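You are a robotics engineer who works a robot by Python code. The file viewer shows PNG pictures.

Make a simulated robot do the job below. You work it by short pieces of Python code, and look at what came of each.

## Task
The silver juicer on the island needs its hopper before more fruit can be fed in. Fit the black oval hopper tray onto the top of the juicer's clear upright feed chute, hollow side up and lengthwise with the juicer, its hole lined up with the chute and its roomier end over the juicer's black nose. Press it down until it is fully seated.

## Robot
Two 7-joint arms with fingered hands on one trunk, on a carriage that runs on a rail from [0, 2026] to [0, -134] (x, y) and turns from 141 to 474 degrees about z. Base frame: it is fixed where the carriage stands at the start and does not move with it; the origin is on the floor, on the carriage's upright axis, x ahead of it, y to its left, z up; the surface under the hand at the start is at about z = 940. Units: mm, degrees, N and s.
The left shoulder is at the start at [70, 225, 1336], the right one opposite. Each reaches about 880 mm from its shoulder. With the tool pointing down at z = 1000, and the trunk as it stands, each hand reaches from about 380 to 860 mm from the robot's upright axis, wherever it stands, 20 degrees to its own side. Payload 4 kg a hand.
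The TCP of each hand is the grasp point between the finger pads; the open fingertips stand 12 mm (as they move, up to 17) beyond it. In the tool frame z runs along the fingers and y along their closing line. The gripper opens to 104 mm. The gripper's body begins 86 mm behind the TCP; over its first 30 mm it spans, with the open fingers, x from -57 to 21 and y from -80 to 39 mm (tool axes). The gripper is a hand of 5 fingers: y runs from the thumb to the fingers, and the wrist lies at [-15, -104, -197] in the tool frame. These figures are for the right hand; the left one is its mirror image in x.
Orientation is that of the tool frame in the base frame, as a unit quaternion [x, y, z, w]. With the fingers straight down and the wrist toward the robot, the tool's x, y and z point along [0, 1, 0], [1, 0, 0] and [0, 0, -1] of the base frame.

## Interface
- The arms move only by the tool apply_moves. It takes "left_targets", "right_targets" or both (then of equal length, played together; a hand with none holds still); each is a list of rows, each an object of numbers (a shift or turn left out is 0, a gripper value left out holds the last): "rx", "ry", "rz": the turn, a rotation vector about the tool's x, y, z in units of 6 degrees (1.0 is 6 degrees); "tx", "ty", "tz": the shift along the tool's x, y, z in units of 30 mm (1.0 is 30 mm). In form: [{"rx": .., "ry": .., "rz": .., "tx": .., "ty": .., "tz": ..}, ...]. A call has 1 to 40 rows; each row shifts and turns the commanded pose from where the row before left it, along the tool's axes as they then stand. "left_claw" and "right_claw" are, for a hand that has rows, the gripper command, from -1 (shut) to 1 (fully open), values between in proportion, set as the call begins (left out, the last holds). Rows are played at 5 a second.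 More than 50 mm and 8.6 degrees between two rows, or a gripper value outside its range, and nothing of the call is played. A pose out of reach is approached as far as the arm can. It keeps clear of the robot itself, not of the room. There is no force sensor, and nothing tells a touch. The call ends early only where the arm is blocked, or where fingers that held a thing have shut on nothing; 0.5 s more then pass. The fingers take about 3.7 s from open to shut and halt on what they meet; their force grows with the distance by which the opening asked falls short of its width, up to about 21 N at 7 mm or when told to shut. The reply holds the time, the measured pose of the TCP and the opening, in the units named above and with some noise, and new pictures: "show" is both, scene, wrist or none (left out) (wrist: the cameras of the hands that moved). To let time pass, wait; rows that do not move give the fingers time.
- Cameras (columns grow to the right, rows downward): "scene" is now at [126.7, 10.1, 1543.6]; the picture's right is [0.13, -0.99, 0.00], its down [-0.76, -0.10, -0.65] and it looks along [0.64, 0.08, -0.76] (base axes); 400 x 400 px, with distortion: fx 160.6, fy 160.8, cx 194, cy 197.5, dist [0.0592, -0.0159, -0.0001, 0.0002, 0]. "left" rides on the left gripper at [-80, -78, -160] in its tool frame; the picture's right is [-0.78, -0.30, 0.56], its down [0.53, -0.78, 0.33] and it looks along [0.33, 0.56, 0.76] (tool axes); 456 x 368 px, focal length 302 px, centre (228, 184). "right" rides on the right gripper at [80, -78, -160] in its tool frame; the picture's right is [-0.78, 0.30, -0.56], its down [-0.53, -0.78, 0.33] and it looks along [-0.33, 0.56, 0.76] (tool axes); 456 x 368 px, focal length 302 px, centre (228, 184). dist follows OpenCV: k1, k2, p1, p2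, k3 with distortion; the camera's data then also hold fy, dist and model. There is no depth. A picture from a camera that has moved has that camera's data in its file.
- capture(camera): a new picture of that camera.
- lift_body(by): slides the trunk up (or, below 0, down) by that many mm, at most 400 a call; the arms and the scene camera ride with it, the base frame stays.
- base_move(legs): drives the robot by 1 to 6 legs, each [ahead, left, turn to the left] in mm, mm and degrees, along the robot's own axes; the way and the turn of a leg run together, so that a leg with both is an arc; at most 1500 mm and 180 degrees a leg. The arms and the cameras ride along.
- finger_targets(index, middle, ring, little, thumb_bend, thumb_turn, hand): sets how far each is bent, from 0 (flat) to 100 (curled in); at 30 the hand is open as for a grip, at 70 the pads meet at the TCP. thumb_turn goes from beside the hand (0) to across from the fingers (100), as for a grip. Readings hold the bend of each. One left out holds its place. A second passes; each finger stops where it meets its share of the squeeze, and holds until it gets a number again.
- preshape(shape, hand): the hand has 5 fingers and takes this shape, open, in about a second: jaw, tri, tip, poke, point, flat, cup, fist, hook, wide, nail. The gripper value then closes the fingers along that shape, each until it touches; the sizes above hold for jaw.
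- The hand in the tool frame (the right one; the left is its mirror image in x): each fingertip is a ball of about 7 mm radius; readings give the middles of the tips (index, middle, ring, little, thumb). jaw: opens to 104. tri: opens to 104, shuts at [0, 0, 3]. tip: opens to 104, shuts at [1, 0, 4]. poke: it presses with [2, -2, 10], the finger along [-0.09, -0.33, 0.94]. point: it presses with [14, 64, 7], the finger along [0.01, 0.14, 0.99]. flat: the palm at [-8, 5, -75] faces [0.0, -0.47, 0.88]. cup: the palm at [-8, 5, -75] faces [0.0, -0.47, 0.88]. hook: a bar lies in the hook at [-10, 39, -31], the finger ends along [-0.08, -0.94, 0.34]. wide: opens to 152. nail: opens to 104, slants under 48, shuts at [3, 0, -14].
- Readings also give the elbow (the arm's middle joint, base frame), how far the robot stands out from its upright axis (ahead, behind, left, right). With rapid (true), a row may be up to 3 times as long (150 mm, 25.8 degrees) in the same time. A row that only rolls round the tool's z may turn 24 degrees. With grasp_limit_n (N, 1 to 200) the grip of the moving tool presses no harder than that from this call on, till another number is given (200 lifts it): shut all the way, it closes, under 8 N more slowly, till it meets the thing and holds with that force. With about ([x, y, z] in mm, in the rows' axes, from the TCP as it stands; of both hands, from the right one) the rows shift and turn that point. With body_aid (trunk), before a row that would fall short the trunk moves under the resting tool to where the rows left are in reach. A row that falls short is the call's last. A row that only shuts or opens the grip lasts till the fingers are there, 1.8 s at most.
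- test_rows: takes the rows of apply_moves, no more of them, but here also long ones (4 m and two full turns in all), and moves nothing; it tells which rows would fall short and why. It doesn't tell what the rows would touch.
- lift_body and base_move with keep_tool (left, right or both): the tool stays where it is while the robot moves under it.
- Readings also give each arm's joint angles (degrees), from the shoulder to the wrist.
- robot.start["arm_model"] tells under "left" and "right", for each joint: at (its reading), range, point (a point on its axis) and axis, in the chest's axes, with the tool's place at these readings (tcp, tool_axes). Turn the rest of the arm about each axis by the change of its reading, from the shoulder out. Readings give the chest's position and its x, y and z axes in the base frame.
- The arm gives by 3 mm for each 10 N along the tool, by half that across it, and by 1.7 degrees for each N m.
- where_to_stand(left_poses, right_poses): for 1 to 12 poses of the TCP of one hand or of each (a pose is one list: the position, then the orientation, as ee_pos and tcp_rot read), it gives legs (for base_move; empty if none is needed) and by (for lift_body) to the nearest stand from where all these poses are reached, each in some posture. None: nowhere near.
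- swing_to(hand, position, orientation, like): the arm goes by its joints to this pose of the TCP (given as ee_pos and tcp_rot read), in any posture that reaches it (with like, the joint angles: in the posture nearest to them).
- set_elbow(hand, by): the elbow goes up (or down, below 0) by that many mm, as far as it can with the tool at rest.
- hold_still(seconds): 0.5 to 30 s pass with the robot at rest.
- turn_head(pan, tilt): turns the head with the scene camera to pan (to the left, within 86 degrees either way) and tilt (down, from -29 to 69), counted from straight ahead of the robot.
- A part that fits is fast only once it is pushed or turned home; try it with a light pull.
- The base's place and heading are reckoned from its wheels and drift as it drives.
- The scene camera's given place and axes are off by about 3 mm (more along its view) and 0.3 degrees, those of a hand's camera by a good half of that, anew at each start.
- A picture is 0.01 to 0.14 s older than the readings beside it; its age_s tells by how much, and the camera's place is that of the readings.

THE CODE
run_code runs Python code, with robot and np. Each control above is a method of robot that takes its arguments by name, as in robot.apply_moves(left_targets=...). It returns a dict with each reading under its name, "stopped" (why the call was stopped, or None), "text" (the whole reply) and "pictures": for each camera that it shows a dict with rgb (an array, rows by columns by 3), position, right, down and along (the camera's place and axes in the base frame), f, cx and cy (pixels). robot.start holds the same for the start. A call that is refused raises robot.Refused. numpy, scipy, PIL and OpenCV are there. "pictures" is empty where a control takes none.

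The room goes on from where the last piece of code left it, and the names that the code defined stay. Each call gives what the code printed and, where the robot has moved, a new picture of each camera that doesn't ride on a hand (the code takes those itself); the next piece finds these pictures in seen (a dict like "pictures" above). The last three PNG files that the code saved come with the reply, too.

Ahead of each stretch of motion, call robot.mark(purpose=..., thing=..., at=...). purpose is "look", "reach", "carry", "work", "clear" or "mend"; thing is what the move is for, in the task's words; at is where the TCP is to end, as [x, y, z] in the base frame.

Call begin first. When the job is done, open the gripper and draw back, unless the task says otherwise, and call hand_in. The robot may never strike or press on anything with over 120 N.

Request:
begin()

```text
The code runs in /workdir/runs/start0.
clock: 0.0
left_ee_pos: [546.4, 275.4, 1355.1]
left_tcp_rot: [0.707, 0.707, 0.0, 0.0]
left_opening: 103.9
left_shape: jaw
left_bend: [30.0, 30.0, 30.0, 30.0, 30.0, 97.0]
left_fingertips: [[-5.5, 58.3, 2.6], [10.6, 59.2, 4.2], [27.8, 60.1, -0.2], [42.9, 56.4, -19.0], [0.3, -58.9, 2.0]]
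left_joint angles: [84.0, 48.7, -40.5, 104.8, 66.4, -109.3, 40.0]
left_elbow: [304.2, 473.6, 1327.1]
right_ee_pos: [581.3, -192.8, 1391.2]
right_tcp_rot: [0.708, 0.706, 0.0, 0.001]
right_opening: 103.6
right_shape: jaw
right_bend: [30.0, 30.0, 30.0, 30.0, 30.0, 97.0]
right_fingertips: [[6.0, 57.9, 3.4], [-11.5, 59.1, 3.7], [-28.1, 59.3, 0.1], [-42.5, 58.2, -19.5], [0.0, -59.2, 2.1]]
right_joint angles: [100.2, 38.6, -58.7, 94.2, 69.8, -104.4, 47.4]
right_elbow: [337.4, -422.5, 1392.9]
trunk travel left (down, up): [-831.0, 109.0]
robot x, y, heading: [2.4, -3.3, 0.1]
stands out: [657.0, 228.0, 2246.0, 504.0]
chest position: [-0.1, 0.2, 1333.8]
chest axes: [[1.0, 0.0, 0.0], [0.0, 1.0, 0.0], [0.0, 0.0, 1.0]]
head pan, tilt: [7.5, 49.6]
at 0 s; pictures: scene
```

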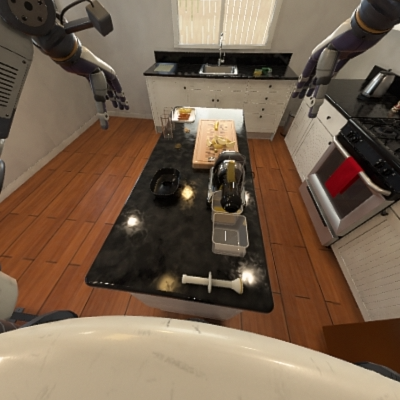

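```python
from PIL import Image
import cv2, json
print({k:(v if k not in('pictures','text') else None) for k,v in robot.start.items()})
P={}
for c in ['scene','left','right']:
    r=robot.capture(camera=c)
    p=r['pictures'][c]; P[c]=p
    print(c,{k:v for k,v in p.items() if k!='rgb'})
im=Image.fromarray(P['scene']['rgb'])
im.crop((130,130,280,270)).resize((1200,1120),Image.LANCZOS).save('s.png')
Image.fromarray(P['left']['rgb']).resize((912,736),Image.LANCZOS).save('l.png')
Image.fromarray(P['right']['rgb']).resize((912,736),Image.LANCZOS).save('r.png')
```

```text
{'stopped': None, 'text': None, 'clock': 0.0, 'left_ee_pos': [546.4, 275.4, 1355.1], 'left_tcp_rot': [0.707, 0.707, 0.0, 0.0], 'left_opening': 103.9, 'left_shape': 'jaw', 'left_bend': [30.0, 30.0, 30.0, 30.0, 30.0, 97.0], 'left_fingertips': [[-5.5, 58.3, 2.6], [10.6, 59.2, 4.2], [27.8, 60.1, -0.2], [42.9, 56.4, -19.0], [0.3, -58.9, 2.0]], 'left_joint angles': [84.0, 48.7, -40.5, 104.8, 66.4, -109.3, 40.0], 'left_elbow': [304.2, 473.6, 1327.1], 'right_ee_pos': [581.3, -192.8, 1391.2], 'right_tcp_rot': [0.708, 0.706, 0.0, 0.001], 'right_opening': 103.6, 'right_shape': 'jaw', 'right_bend': [30.0, 30.0, 30.0, 30.0, 30.0, 97.0], 'right_fingertips': [[6.0, 57.9, 3.4], [-11.5, 59.1, 3.7], [-28.1, 59.3, 0.1], [-42.5, 58.2, -19.5], [0.0, -59.2, 2.1]], 'right_joint angles': [100.2, 38.6, -58.7, 94.2, 69.8, -104.4, 47.4], 'right_elbow': [337.4, -422.5, 1392.9], 'trunk travel left (down, up)': [-831.0, 109.0], 'robot x, y, heading': [2.4, -3.3, 0.1], 'stands out': [657.0, 228.0, 2246.0, 504.0], 'chest position': [-0.1, 0.2, 1333.8], 'chest axes': [[1.0, 0.0, 0.0], [0.0, 1.0, 0.0], [0.0, 0.0, 1.0]], 'head pan, tilt': [7.5, 49.6], 'pictures': None, 'arm_model': {'left': {'at': [84.04, 48.72, -40.55, 104.78, 66.41, -109.31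, 39.98], 'range': [[-66.0, 170.0], [-23.0, 147.0], [-147.0, 147.0], [2.0, 144.0], [-164.0, 164.0], [-115.0, 115.0], [-172.0, 172.0]], 'point': [[70.0, 155.0, 0.0], [70.0, 225.0, 0.0], [136.9, 301.7, -7.0], [304.3, 471.9, -9.2], [358.7, 422.2, 64.7], [441.1, 290.2, 216.9], [474.2, 290.2, 172.9]], 'axis': [[0.0, -1.0, 0.0], [0.1038, 0.0, 0.9946], [-0.6562, -0.7515, 0.0685], [0.5005, -0.5013, -0.7058], [-0.3787, 0.6064, -0.6992], [-0.5131, -0.7663, -0.3866], [-0.6018, 0.0, 0.7987]], 'slides': [False, False, False, False, False, False, False], 'tcp': [545.5, 275.2, 19.6], 'tool_axes': [[-0.0001, 1.0, 0.0], [1.0, 0.0001, -0.0001], [-0.0001, 0.0, -1.0]]}, 'right': {'at': [100.17, 38.6, -58.7, 94.24, 69.76, -104.41, 47.4], 'range': [[-66.0, 170.0], [-23.0, 147.0], [-147.0, 147.0], [2.0, 144.0], [-164.0, 164.0], [-115.0, 115.0], [-172.0, 172.0]], 'point': [[70.0, -155.0, 0.0], [70.0, -225.0, 0.0], [148.4, -288.6, 14.1], [340.2, -423.8, 59.1], [394.5, -362.3, 123.5], [476.1, -207.3, 252.7], [509.2, -207.3, 208.7]], 'axis': [[0.0, -1.0, 0.0], [0.1766, 0.0, -0.9843], [0.7692, -0.6239, 0.1381], [-0.47, -0.406, 0.7838], [0.3748, 0.7121, 0.5936], [0.5873, -0.6778, 0.4423], [0.6015, -0.0001, -0.7989]], 'slides': [False, False, False, False, False, False, False], 'tcp': [580.5, -192.3, 55.4], 'tool_axes': [[0.0012, 1.0, 0.0007], [1.0, -0.0012, -0.0004], [-0.0004, 0.0007, -1.0]]}}}
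scene {'position': array([ 126.7,   10.1, 1543.6]), 'right': array([ 0.1303, -0.9915,  0.    ]), 'down': array([-0.7556, -0.0993, -0.6475]), 'along': array([ 0.642 ,  0.0844, -0.7621]), 'f': 160.6, 'cx': 194.0, 'cy': 197.5, 'fy': 160.8, 'dist': array([ 0.0592, -0.0159, -0.0001,  0.0002,  0.    ]), 'model': 'radial', 'age_s': 0.027}
left {'position': array([ 467.7,  194.8, 1515.1]), 'right': array([-0.2952, -0.7762, -0.5571]), 'down': array([-0.7772,  0.5342, -0.3325]), 'along': array([ 0.5557,  0.3349, -0.7609]), 'f': 301.6, 'cx': 228.0, 'cy': 184.0, 'age_s': 0.029}
right {'position': array([ 503.3, -112.3, 1551.7]), 'right': array([ 0.295 , -0.7763,  0.5571]), 'down': array([-0.7777, -0.5337, -0.332 ]), 'along': array([ 0.5551, -0.3354, -0.7611]), 'f': 301.6, 'cx': 228.0, 'cy': 184.0, 'age_s': 0.025}
at 0 s; pictures: s.png, l.png, r.png
```

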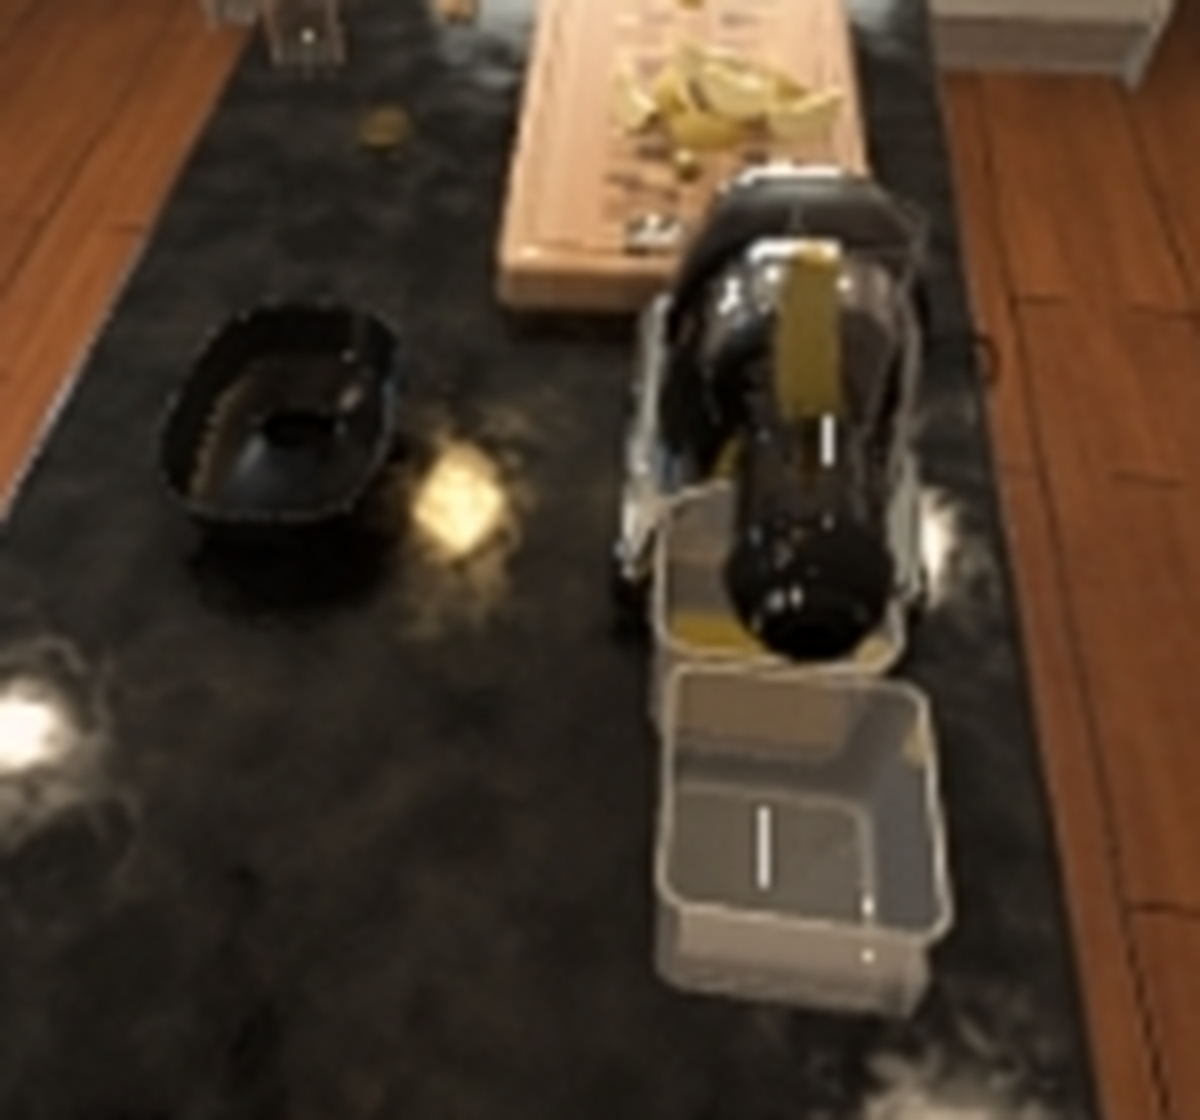

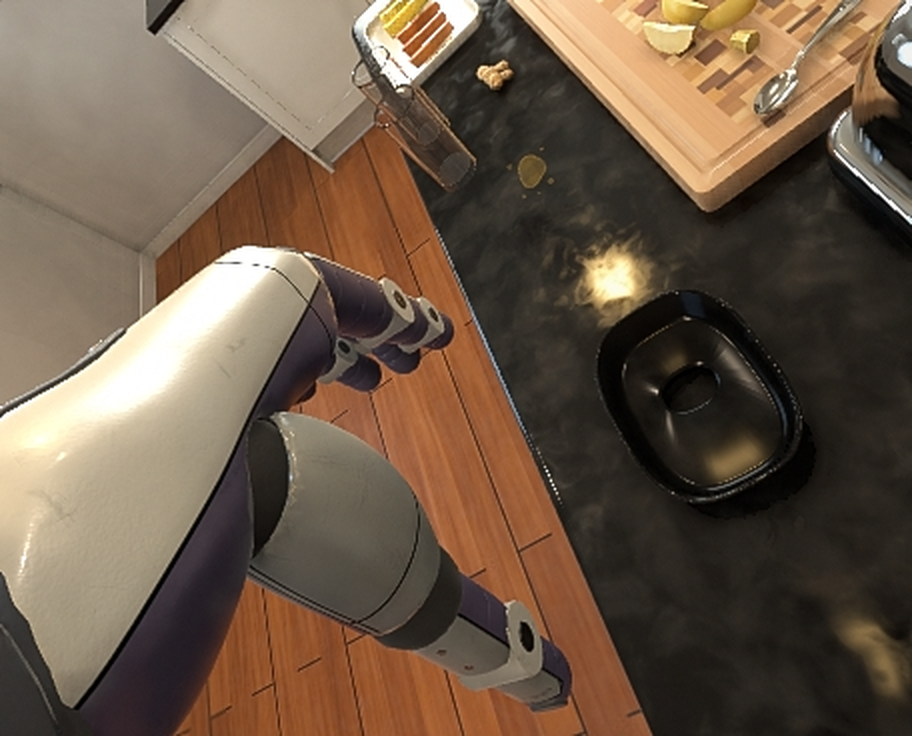

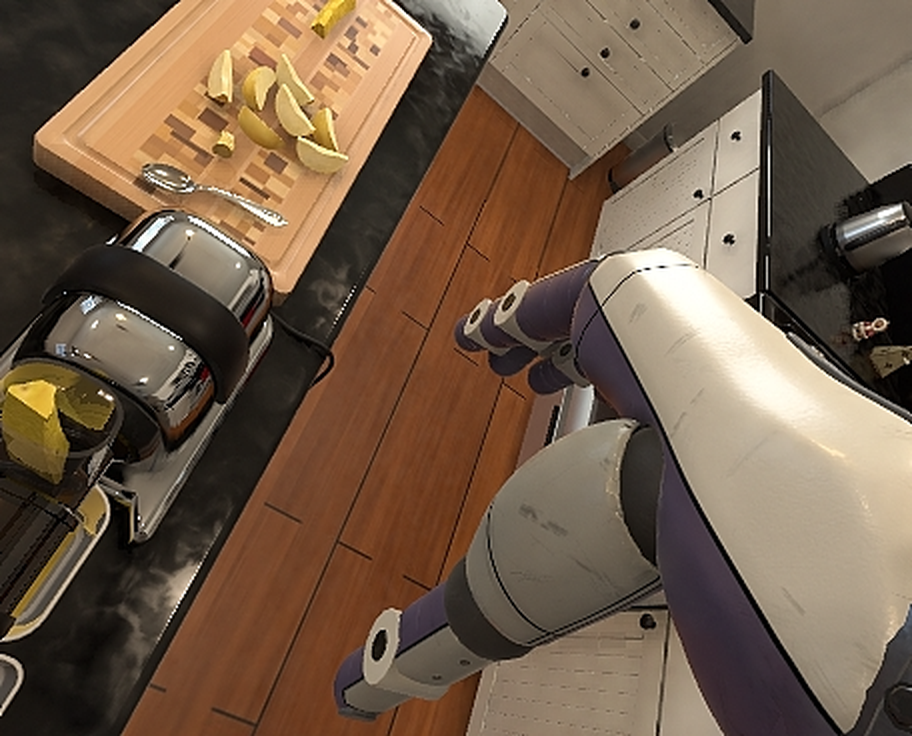

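```python
from scipy.spatial.transform import Rotation as Rot
def cap(c,n=6):
    ps=[robot.capture(camera=c)['pictures'][c] for _ in range(n)]
    p=dict(ps[0]); p['rgb']=np.mean([q['rgb'].astype(float) for q in ps],0)
    for k in ['position','right','down','along']: p[k]=np.mean([q[k] for q in ps],0)
    return p
def Kd(p):
    K=np.array([[p['f'],0,p['cx']],[0,p.get('fy',p['f']),p['cy']],[0,0,1.]]); d=np.array(p.get('dist',np.zeros(5)),float)
    return K,d
def proj(p,X):
    X=np.atleast_2d(np.array(X,float)); R=np.array([p['right'],p['down'],p['along']])
    Y=(X-p['position'])@R.T; K,d=Kd(p)
    return cv2.projectPoints(Y,np.zeros(3),np.zeros(3),K,d)[0][:,0]
def ray(p,uv):
    uv=np.atleast_2d(np.array(uv,float)); K,d=Kd(p)
    n=cv2.undistortPoints(uv[:,None],K,d)[:,0]
    R=np.array([p['right'],p['down'],p['along']])
    v=np.c_[n,np.ones(len(n))]@R
    return v/np.linalg.norm(v,axis=1)[:,None]
def onz(p,uv,z):
    v=ray(p,uv); return p['position']+v*((z-p['position'][2])/v[:,2])[:,None]
def tri(obs):
    A=np.zeros((3,3));b=np.zeros(3)
    for p,uv in obs:
        v=ray(p,uv)[0];M=np.eye(3)-np.outer(v,v);A+=M;b+=M@p['position']
    X=np.linalg.solve(A,b)
    return X,[np.round(proj(p,X)[0]-uv,2) for p,uv in obs]
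def crop(p,box,s,name,gamma=0.6,curves=(),grid=10):
    x0,y0,x1,y1=box
    a=(255*(np.clip(p['rgb'],0,255)/255)**gamma).astype(np.float32)
    M=np.array([[s,0,-x0*s],[0,s,-y0*s]],float)
    o=np.clip(cv2.warpAffine(a,M,(int((x1-x0)*s),int((y1-y0)*s)),flags=cv2.INTER_CUBIC),0,255).astype(np.uint8)
    if grid:
        for x in range((x0//grid+1)*grid,x1,grid):
            cv2.line(o,(int((x-x0)*s),0),(int((x-x0)*s),8),(0,255,255),1);cv2.putText(o,str(x),(int((x-x0)*s)-12,20),0,0.4,(0,255,255),1)
        for y in range((y0//grid+1)*grid,y1,grid):
            cv2.line(o,(0,int((y-y0)*s)),(8,int((y-y0)*s)),(0,255,255),1);cv2.putText(o,str(y),(10,int((y-y0)*s)+4),0,0.4,(0,255,255),1)
    for X,col in curves:
        for u in (proj(p,X)-[x0,y0])*s:
            if np.all(np.abs(u)<1e4): cv2.circle(o,(int(round(u[0])),int(round(u[1]))),1,col,-1)
    Image.fromarray(o).save(name)
S0=cap('scene',10);L0=cap('left',10);R0=cap('right',10)
crop(S0,(140,140,260,230),10,'s.png')
crop(L0,(280,130,420,270),8,'l.png',gamma=0.5)
crop(R0,(0,120,130,300),7,'r.png')
```

```text
at 0 s; pictures: s.png, l.png, r.png
```

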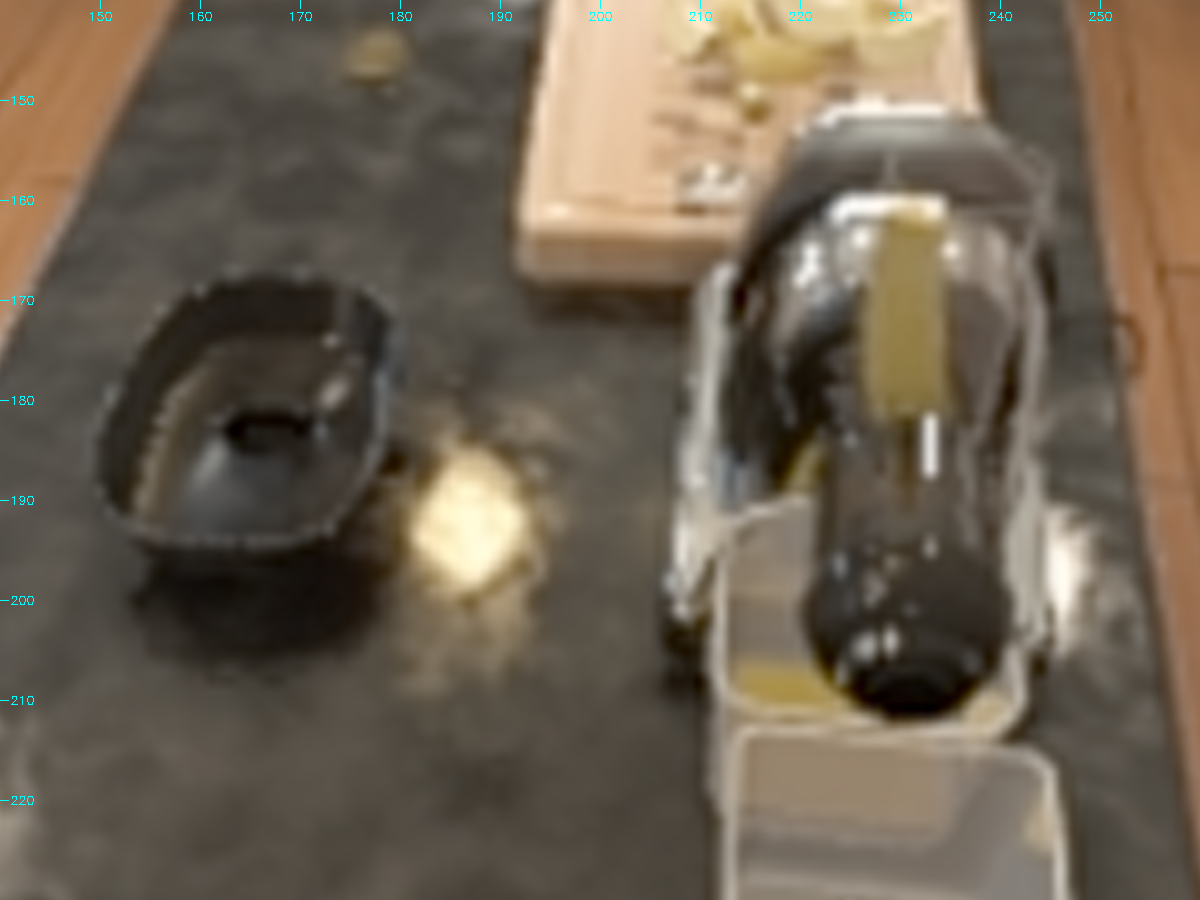

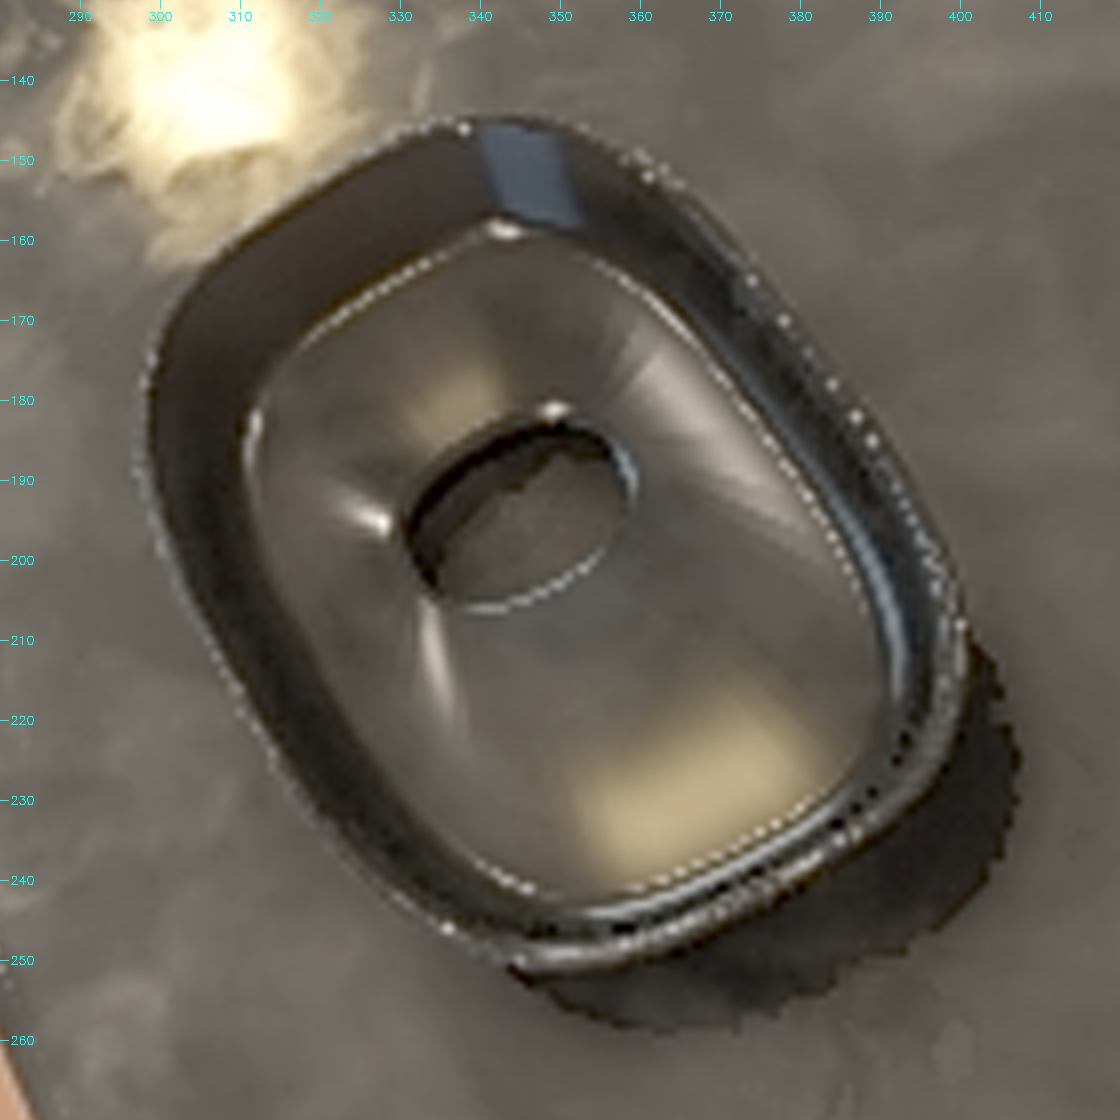

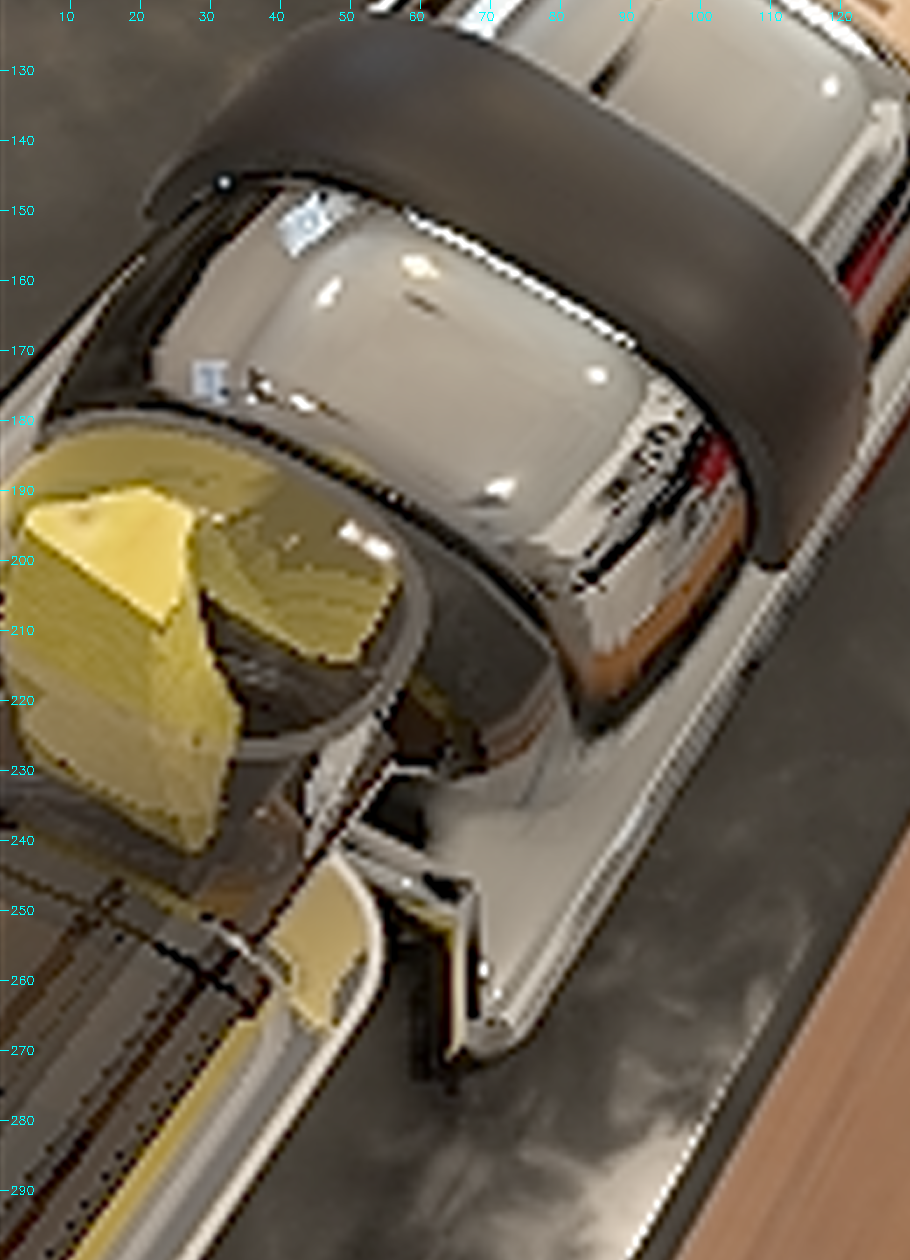

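```python
from scipy.optimize import least_squares
from scipy.spatial import cKDTree
def sell(c,yaw,a,b,n,N=720,R=None):
    t=np.linspace(0,2*np.pi,N,endpoint=False)
    r=(np.abs(np.cos(t)/a)**n+np.abs(np.sin(t)/b)**n)**(-1/n)
    X=np.c_[r*np.cos(t),r*np.sin(t),0*t]
    X=Rot.from_euler('z',yaw,degrees=True).apply(X)
    if R is not None: X=R.apply(X)
    return X+c
def cdist(p,X,uv):
    U=proj(p,X); d,i=cKDTree(U).query(uv)
    T=U[(i+1)%len(U)]-U[i-1];T/=np.linalg.norm(T,axis=1)[:,None]
    D=uv-U[i];return D[:,0]*T[:,1]-D[:,1]*T[:,0]
rimL=np.array([(465,123),(540,120),(600,140),(680,190),(752,278),(833,383),(872,440),(925,540),(958,625),(955,700),(915,780),(850,835),(760,888),(650,940),(560,960),(515,960),(447,928),(380,885),(320,825),(272,760),(220,665),(162,550),(143,470),(150,370),(185,295),(240,237),(320,180),(400,135)])/8+[280,130]
rimS=np.array([(265,277),(330,282),(380,305),(396,345),(392,410),(378,470),(335,525),(290,542),(220,545),(150,541),(112,510),(98,450),(115,390),(150,340),(200,290)])/10+[140,140]
def res(q):
    X=sell(q[:3],q[3],q[4],q[5],q[6])
    return np.r_[cdist(L0,X,rimL),cdist(S0,X,rimS)]
f=least_squares(res,[640,180,990,0,85,60,3]);print(f.x.round(1),np.std(f.fun));rim=f.x
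holeL=np.array([(550,415),(600,425),(630,465),(635,510),(600,560),(540,595),(480,610),(435,595),(405,550),(405,515),(440,470),(490,435)])/8+[280,130]
holeS=np.array([(222,432),(240,413),(280,407),(312,418),(318,432),(300,447),(265,452),(235,447)])/10+[140,140]
def res(q):
    X=sell(q[:3],rim[3],q[3],q[4],2.2)
    return np.r_[cdist(L0,X,holeL),cdist(S0,X,holeS)]
f=least_squares(res,[660,180,960,20,30]);print(f.x.round(1),np.std(f.fun));hole=f.x
crop(S0,(200,140,260,220),15,'s.png',gamma=0.7,grid=5)
print(tri([(S0,(231,161.5)),(R0,(19,197))]))
print('board corner',tri([(S0,(192,163)),(R0,(17.5,68.5)),(L0,(351,98))]))
for z in [1150,1180,1210,1240]: print(z,onz(R0,[(61,207),(20,179),(35,228),(0,190)],z).round(0).tolist())
```

```text
[6.925e+02 2.257e+02 9.857e+02 3.000e-01 9.720e+01 7.080e+01 2.900e+00] 0.4899986242562559
[702.7 224.5 956.5  20.6  27.2] 0.3919242750370923
(array([ 600.52616448,  -57.53884516, 1195.15225842]), [array([-0.1 , -0.05]), array([0.26, 0.3 ])])
board corner (array([865.15291196, 116.98704749, 973.99919902]), [array([ 0.29, -0.62]), array([0.17, 2.07]), array([-1.41,  1.19])])
1150 [[625.0, -93.0, 1150.0], [632.0, -39.0, 1150.0], [590.0, -84.0, 1150.0], [610.0, -31.0, 1150.0]]
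1180 [[616.0, -94.0, 1180.0], [622.0, -44.0, 1180.0], [584.0, -86.0, 1180.0], [602.0, -37.0, 1180.0]]
1210 [[607.0, -96.0, 1210.0], [613.0, -50.0, 1210.0], [577.0, -88.0, 1210.0], [594.0, -43.0, 1210.0]]
1240 [[598.0, -97.0, 1240.0], [603.0, -55.0, 1240.0], [571.0, -90.0, 1240.0], [586.0, -49.0, 1240.0]]
at 0 s; pictures: s.png
```

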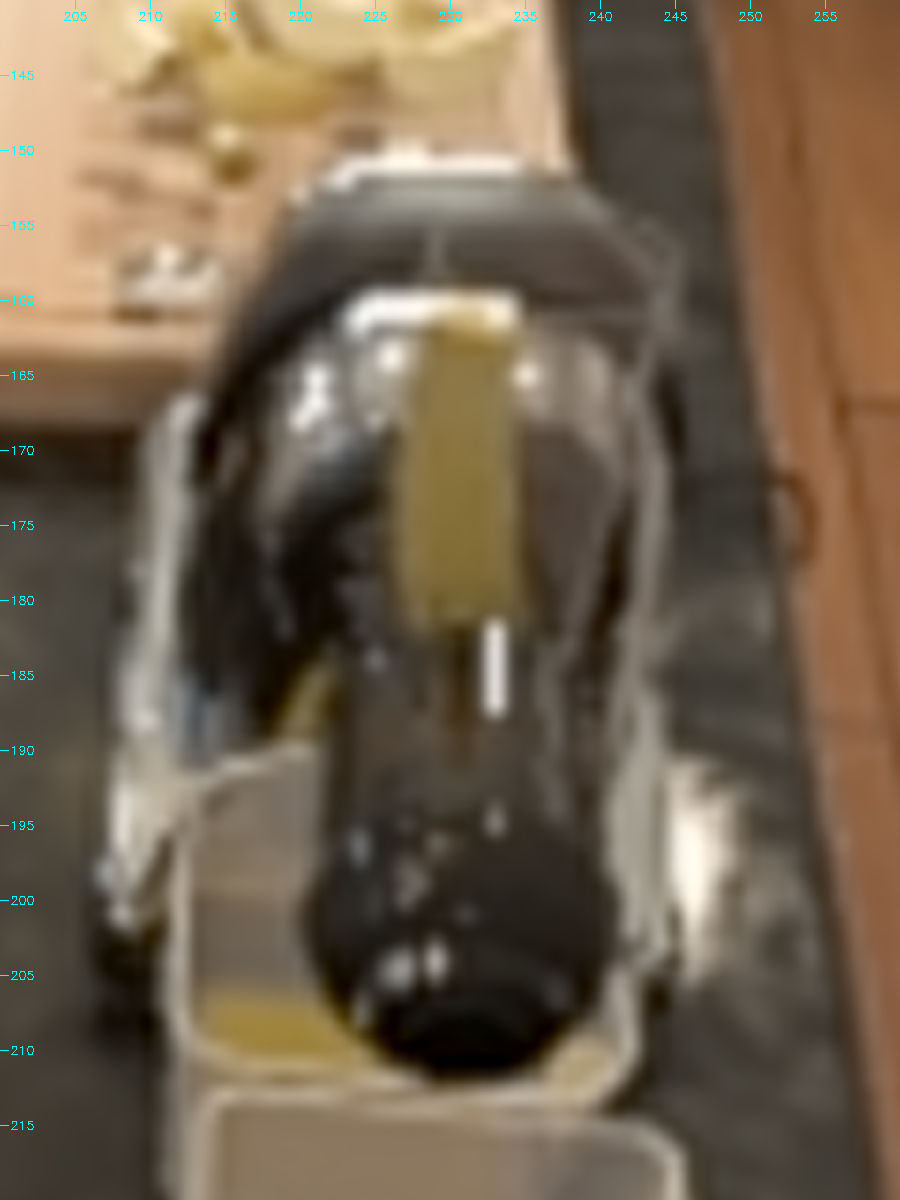

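```python
crop(R0,(0,165,80,255),13,'r.png',gamma=0.7,grid=5)
crop(S0,(220,145,255,175),32,'s.png',gamma=0.7,grid=5)
def ortho(p,z,xr,yr,s,name,gamma=0.6):
    xs=np.arange(xr[1],xr[0],-1/s);ys=np.arange(yr[1],yr[0],-1/s)
    X,Y=np.meshgrid(xs,ys,indexing='ij')
    U=proj(p,np.c_[X.ravel(),Y.ravel(),np.full(X.size,z)]).astype(np.float32).reshape(X.shape+(2,))
    a=(255*(np.clip(p['rgb'],0,255)/255)**gamma).astype(np.float32)
    o=np.clip(cv2.remap(a,U[...,0],U[...,1],cv2.INTER_CUBIC),0,255).astype(np.uint8)
    g=20 if s>=3 else 50
    for x in range((xr[0]//g+1)*g,xr[1],g):
        v=int((xr[1]-x)*s);cv2.line(o,(0,v),(8,v),(0,255,255),1);cv2.putText(o,str(x),(10,v+4),0,0.4,(0,255,255),1)
    for y in range((yr[0]//g+1)*g,yr[1],g):
        u=int((yr[1]-y)*s);cv2.line(o,(u,0),(u,8),(0,255,255),1);cv2.putText(o,str(y),(u-12,20),0,0.4,(0,255,255),1)
    Image.fromarray(o).save(name)
ortho(R0,960,(450,950),(-250,150),2,'o.png')
```

```text
at 0 s; pictures: r.png, s.png, o.png
```

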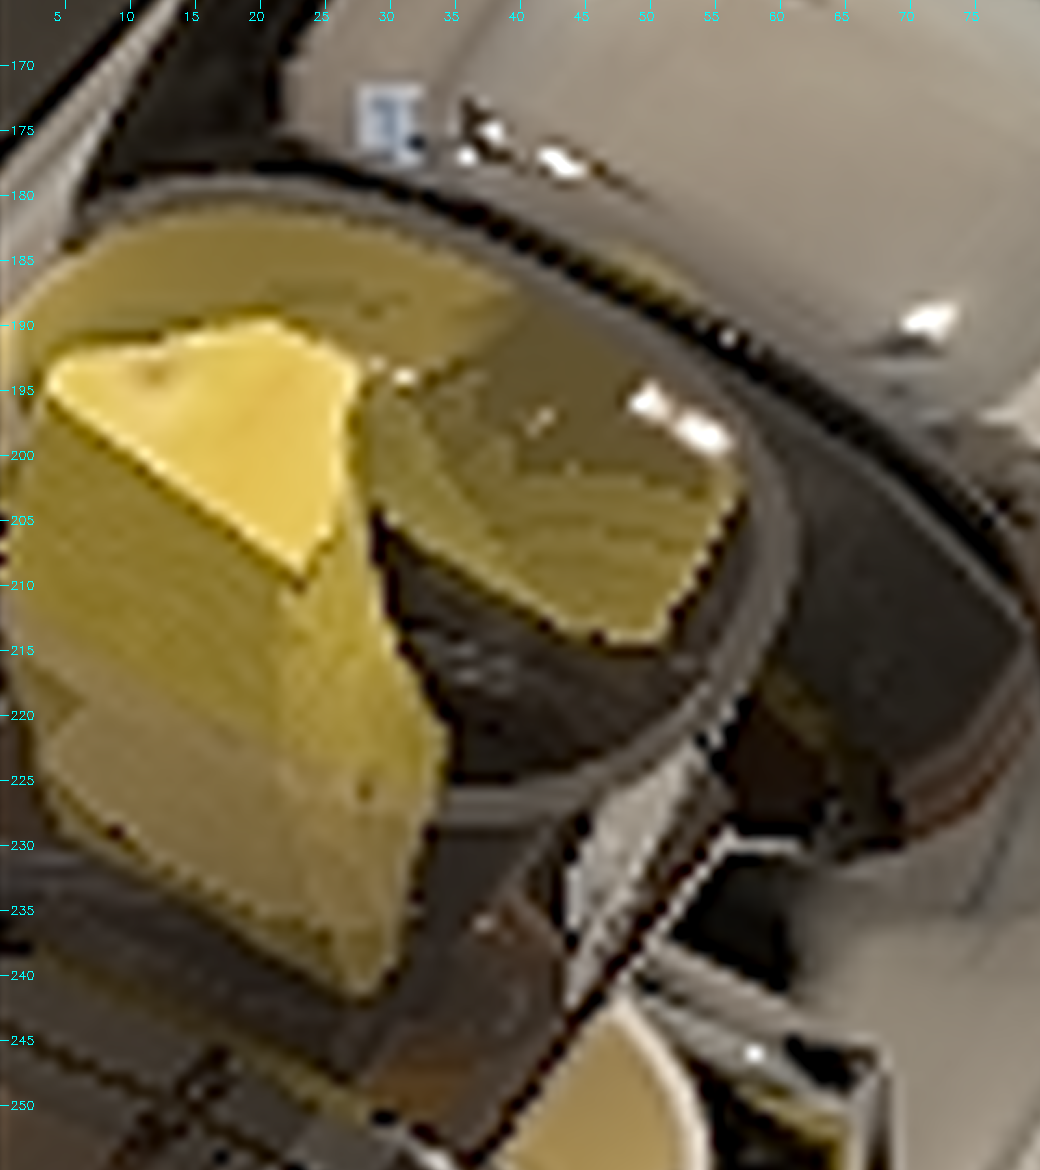

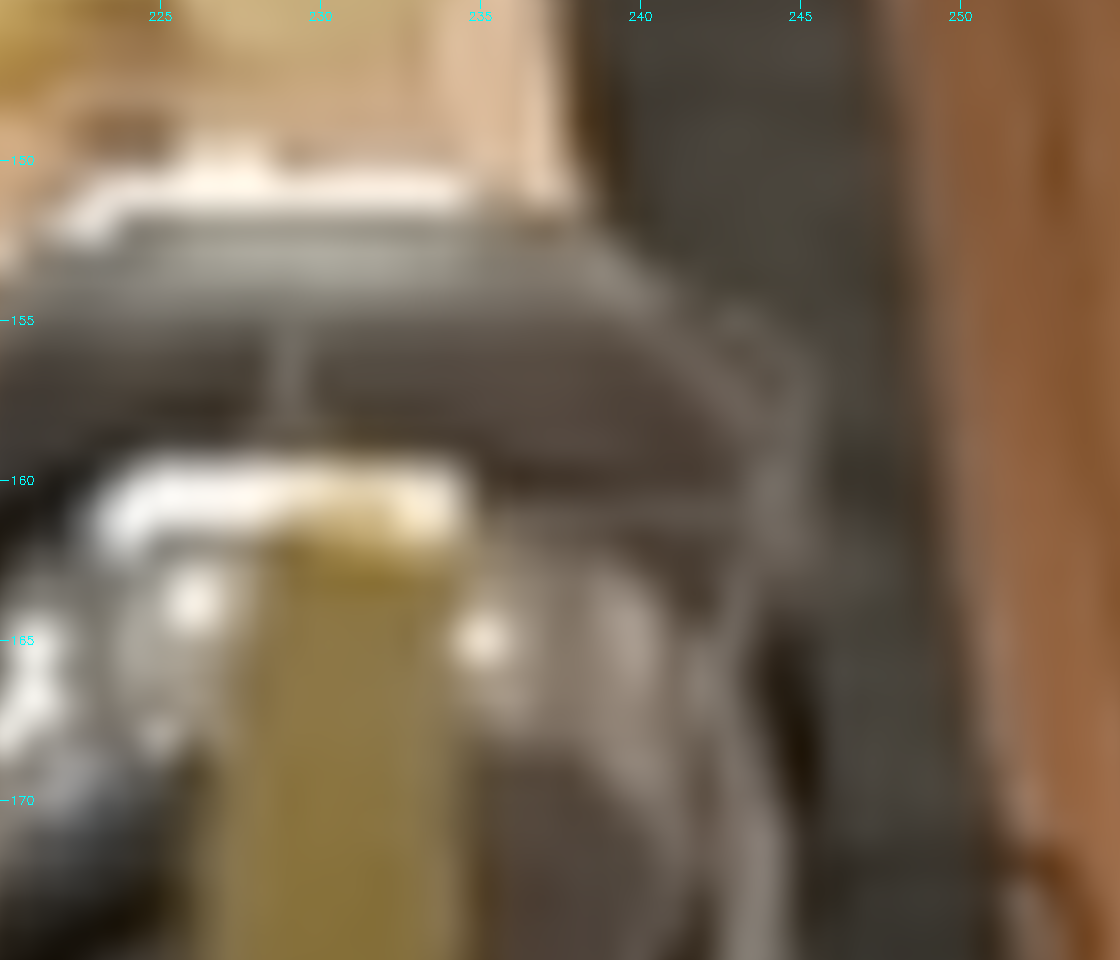

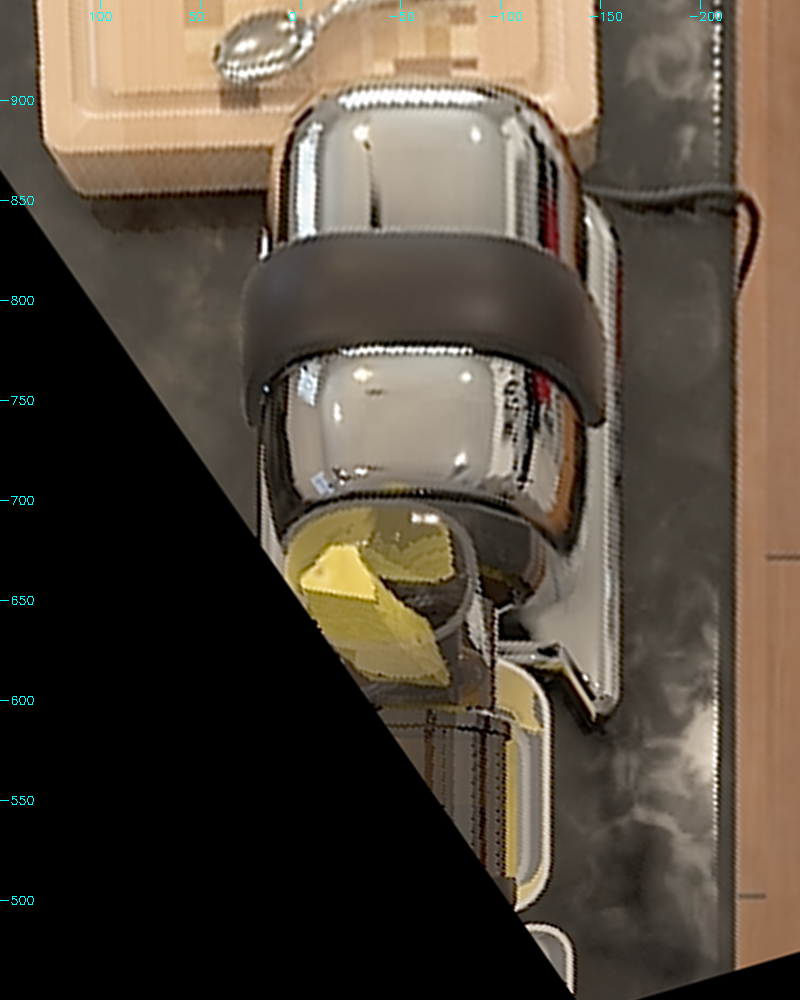

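```python
chR=np.array([(80,212),(150,182),(230,171),(320,178),(420,208),(520,255),(620,315),(700,372),(765,440),(800,520),(790,610),(750,690),(680,760),(600,805),(520,826),(440,828),(330,808),(200,755),(100,700),(30,660)])/13+[0,165]
chS=np.array([(272,380),(290,325),(815,380),(770,310),(800,460),(700,520),(600,525),(520,520)])/32+[220,145]
def res(q):
    X=sell(q[:3],q[6],q[3],q[4],q[5])
    return np.r_[cdist(R0,X,chR),cdist(S0,X,chS)]
f=least_squares(res,[595,-70,1220,20,30,2.2,0]);print(f.x.round(1),np.std(f.fun));ch=f.x
X=sell(ch[:3],ch[6],*ch[3:6],N=100)
crop(R0,(0,165,80,255),10,'r.png',gamma=0.7,grid=5,curves=[(X,(255,0,0))])
crop(S0,(220,145,255,175),24,'s.png',gamma=0.7,grid=5,curves=[(X,(255,0,0))])
print('spill',tri([(S0,(177.7,145.6)),(L0,(265.2,85.2))]))
ortho(L0,986,(580,810),(130,320),5,'o.png',gamma=0.5)
```

```text
[ 5.9270e+02 -7.1100e+01  1.2202e+03  2.1100e+01  2.8200e+01  2.5000e+00
 -1.2000e+00] 0.3155225623817127
spill (array([1095.42819616,  248.6219955 ,  928.62159394]), [array([ 0.26, -0.19]), array([-0.24,  0.83])])
at 0 s; pictures: r.png, s.png, o.png
```

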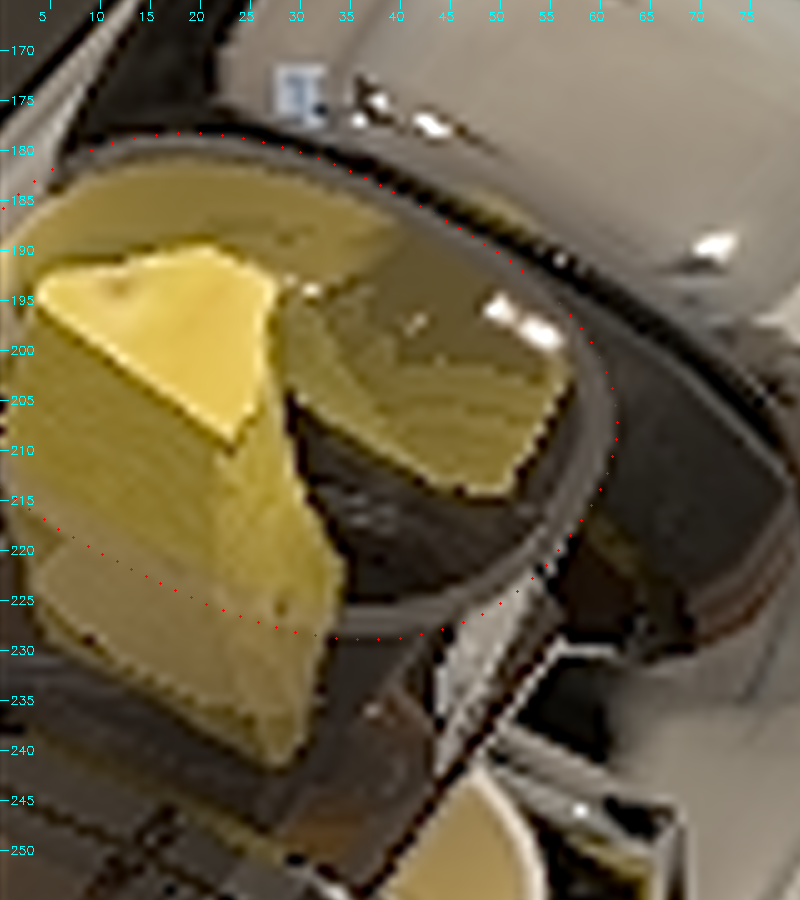

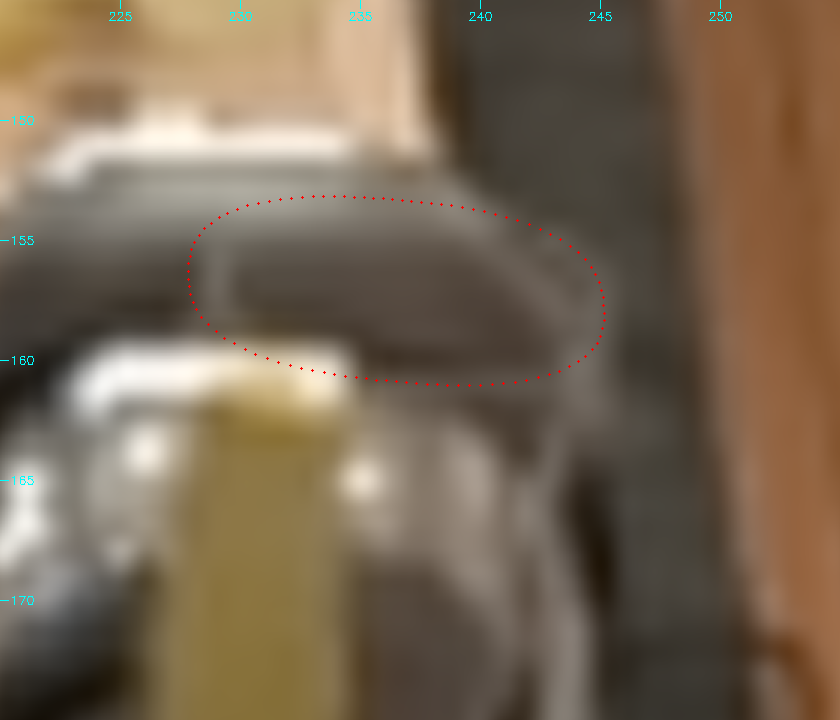

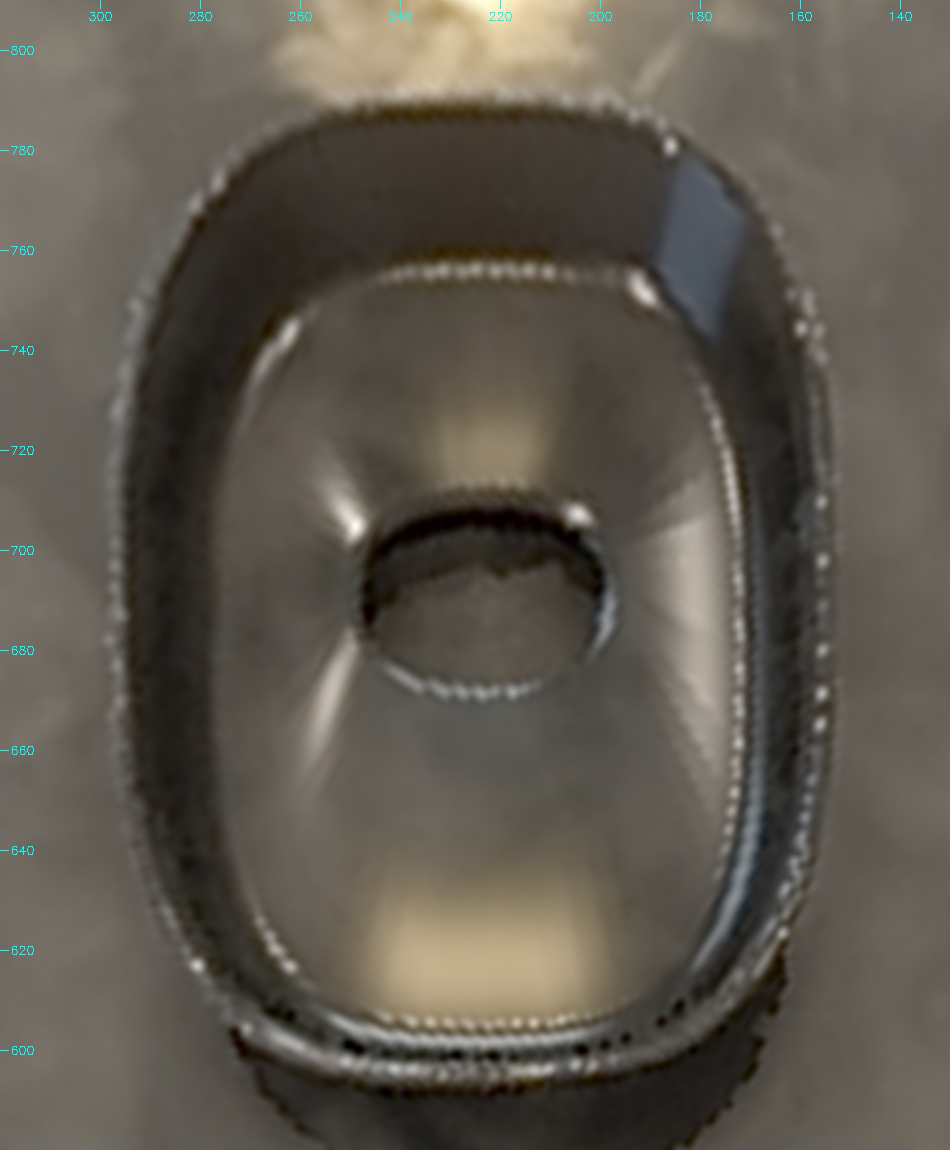

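```python
def Rtool(yaw=-90,pitch=0,roll=0):
    R0_=Rot.from_matrix(np.array([[0,1,0],[1,0,0],[0,0,-1.]]).T)
    return Rot.from_euler('x',roll,degrees=True)*Rot.from_euler('y',-pitch,degrees=True)*Rot.from_euler('z',yaw,degrees=True)*R0_
def rows_path(p0,R0_,poses):
    rows=[];p=np.array(p0,float);R=R0_
    for q,Q in poses:
        t=R.inv().apply(np.array(q)-p)/30; r=np.degrees((R.inv()*Q).as_rotvec())/6
        rows.append(dict(tx=float(t[0]),ty=float(t[1]),tz=float(t[2]),rx=float(r[0]),ry=float(r[1]),rz=float(r[2])))
        p=np.array(q,float);R=Q
    return rows
def line(p0,Ra,p1,Rb,n,ease=True):
    out=[];rv=(Ra.inv()*Rb).as_rotvec()
    for i in range(1,n+1):
        s=i/n
        if ease: s=0.5*s+0.5*(3*s*s-2*s**3)
        out.append((np.array(p0)*(1-s)+np.array(p1)*s,Ra*Rot.from_rotvec(rv*s)))
    return out
pL=np.array(robot.start['left_ee_pos']);RL=Rot.from_quat(robot.start['left_tcp_rot'])
for pitch in [0,10,20]:
    Rg=Rtool(-90,pitch)
    print(pitch,Rg.as_matrix().T.round(2).tolist())
    poses=line(pL,RL,[690,225,1080],Rg,12)+[([690,225,965],Rg),([640,200,1270],Rg),([575,-71,1270],Rg),([575,-71,1230],Rg)]
    print(robot.test_rows(left_targets=rows_path(pL,RL,poses))['text'])
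    q=Rg.as_quat().tolist()
    print(robot.where_to_stand(left_poses=[[690,225,965]+q,[575,-71,1270]+q,[575,-71,1230]+q])['text'])
```

```text
0 [[1.0, 0.0, 0.0], [0.0, -1.0, 0.0], [0.0, 0.0, -1.0]]
left hand would fall short: row 13 (row 13: the arm is stretched; short by 10.0 mm and 0.0 degrees; another posture of the arm reaches the last pose; with body_aid the robot looks for a place from which the rows are in reach)
left fingertips at the last pose, as now bent (base frame): [[568.0, -129.0, 1228.0], [585.0, -130.0, 1227.0], [602.0, -131.0, 1230.0], [617.0, -128.0, 1249.0], [574.0, -12.0, 1228.0]]
legs: [[0.0, 75.0, 0.0], [0.0, 0.0, -30.0]]
by: -100.0
10 [[0.98, 0.0, 0.17], [0.0, -1.0, 0.0], [0.17, 0.0, -0.98]]
every row is in reach
left fingertips at the last pose, as now bent (base frame): [[569.0, -129.0, 1226.0], [586.0, -130.0, 1228.0], [602.0, -131.0, 1235.0], [613.0, -128.0, 1257.0], [575.0, -12.0, 1228.0]]
legs: [[0.0, 0.0, -30.0]]
by: -100.0
20 [[0.94, 0.0, 0.34], [0.0, -1.0, 0.0], [0.34, -0.0, -0.94]]
every row is in reach
left fingertips at the last pose, as now bent (base frame): [[570.0, -129.0, 1225.0], [586.0, -130.0, 1230.0], [600.0, -131.0, 1240.0], [608.0, -128.0, 1263.0], [575.0, -12.0, 1228.0]]
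legs: [[0.0, 0.0, -15.0]]
by: -100.0
at 0 s; pictures: scene
```

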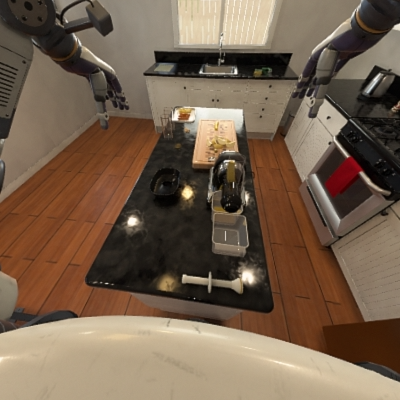

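```python
Rg=Rtool(-90,5)
poses=line(pL,RL,[688,225,1060],Rg,15)
print(robot.test_rows(left_targets=rows_path(pL,RL,poses+[([692,225,965],Rg),([640,200,1270],Rg),([578,-71,1270],Rg),([578,-71,1225],Rg)]))['text'])
robot.mark(purpose='reach',thing='black oval hopper tray',at=[690,225,972])
r=robot.preshape(shape='wide',hand='left')
print(r['left_fingertips'],r['left_bend'],r['left_opening'])
r=robot.apply_moves(left_targets=rows_path(pL,RL,poses))
print(r['text'])
cmd=poses[-1]
L1=cap('left',8);S1=cap('scene',8)
crop(L1,(0,0,456,368),3,'l.png',gamma=0.55,grid=20)
crop(S1,(110,100,230,220),8,'s.png')
```

```text
every row is in reach
left fingertips at the last pose, as now bent (base frame): [[571.0, -129.0, 1222.0], [588.0, -130.0, 1222.0], [605.0, -131.0, 1228.0], [618.0, -128.0, 1248.0], [577.0, -12.0, 1224.0]]
[[-6.2, 82.4, -12.6], [10.9, 81.9, -11.8], [28.4, 80.0, -13.7], [44.3, 75.2, -33.9], [-0.5, -84.6, -13.8]] [15.0, 17.0, 16.0, 4.0, 0.0, 100.0] 150.1
clock: 4.5
left_ee_pos: [686.4, 224.9, 1060.5]
left_tcp_rot: [0.999, 0.0, 0.044, 0.001]
left_opening: 151.8
left_shape: wide
left_bend: [14.0, 16.0, 12.0, 1.0, 0.0, 100.0]
left_fingertips: [[-6.7, 81.5, -13.6], [10.9, 83.3, -13.1], [28.0, 84.1, -17.4], [45.3, 75.6, -34.3], [0.2, -84.1, -14.8]]
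left_joint angles: [68.6, 25.6, -47.3, 43.3, 88.9, -86.4, -82.6]
left_elbow: [364.9, 358.6, 1234.1]
right_ee_pos: [581.3, -192.9, 1391.1]
right_tcp_rot: [0.708, 0.706, 0.0, 0.001]
right_opening: 103.6
right_shape: jaw
right_bend: [30.0, 30.0, 30.0, 30.0, 30.0, 97.0]
right_fingertips: [[6.0, 57.9, 3.4], [-11.5, 59.1, 3.7], [-28.1, 59.3, 0.1], [-42.5, 58.2, -19.5], [0.0, -59.2, 2.1]]
right_joint angles: [100.3, 38.5, -58.7, 94.1, 69.8, -104.5, 47.3]
right_elbow: [341.1, -420.9, 1393.7]
left joints allow a turn about the tool's z of: [20.0, -210.0]
trunk travel left (down, up): [-831.0, 109.0]
robot x, y, heading: [2.4, -3.3, 0.1]
stands out: [742.0, 228.0, 2246.0, 503.0]
chest position: [-0.1, -0.5, 1334.7]
chest axes: [[1.0, 0.0, 0.0], [0.0, 1.0, 0.0001], [0.0, -0.0001, 1.0]]
head pan, tilt: [7.5, 49.6]
at 4 s; pictures: scene, l.png, s.png
```

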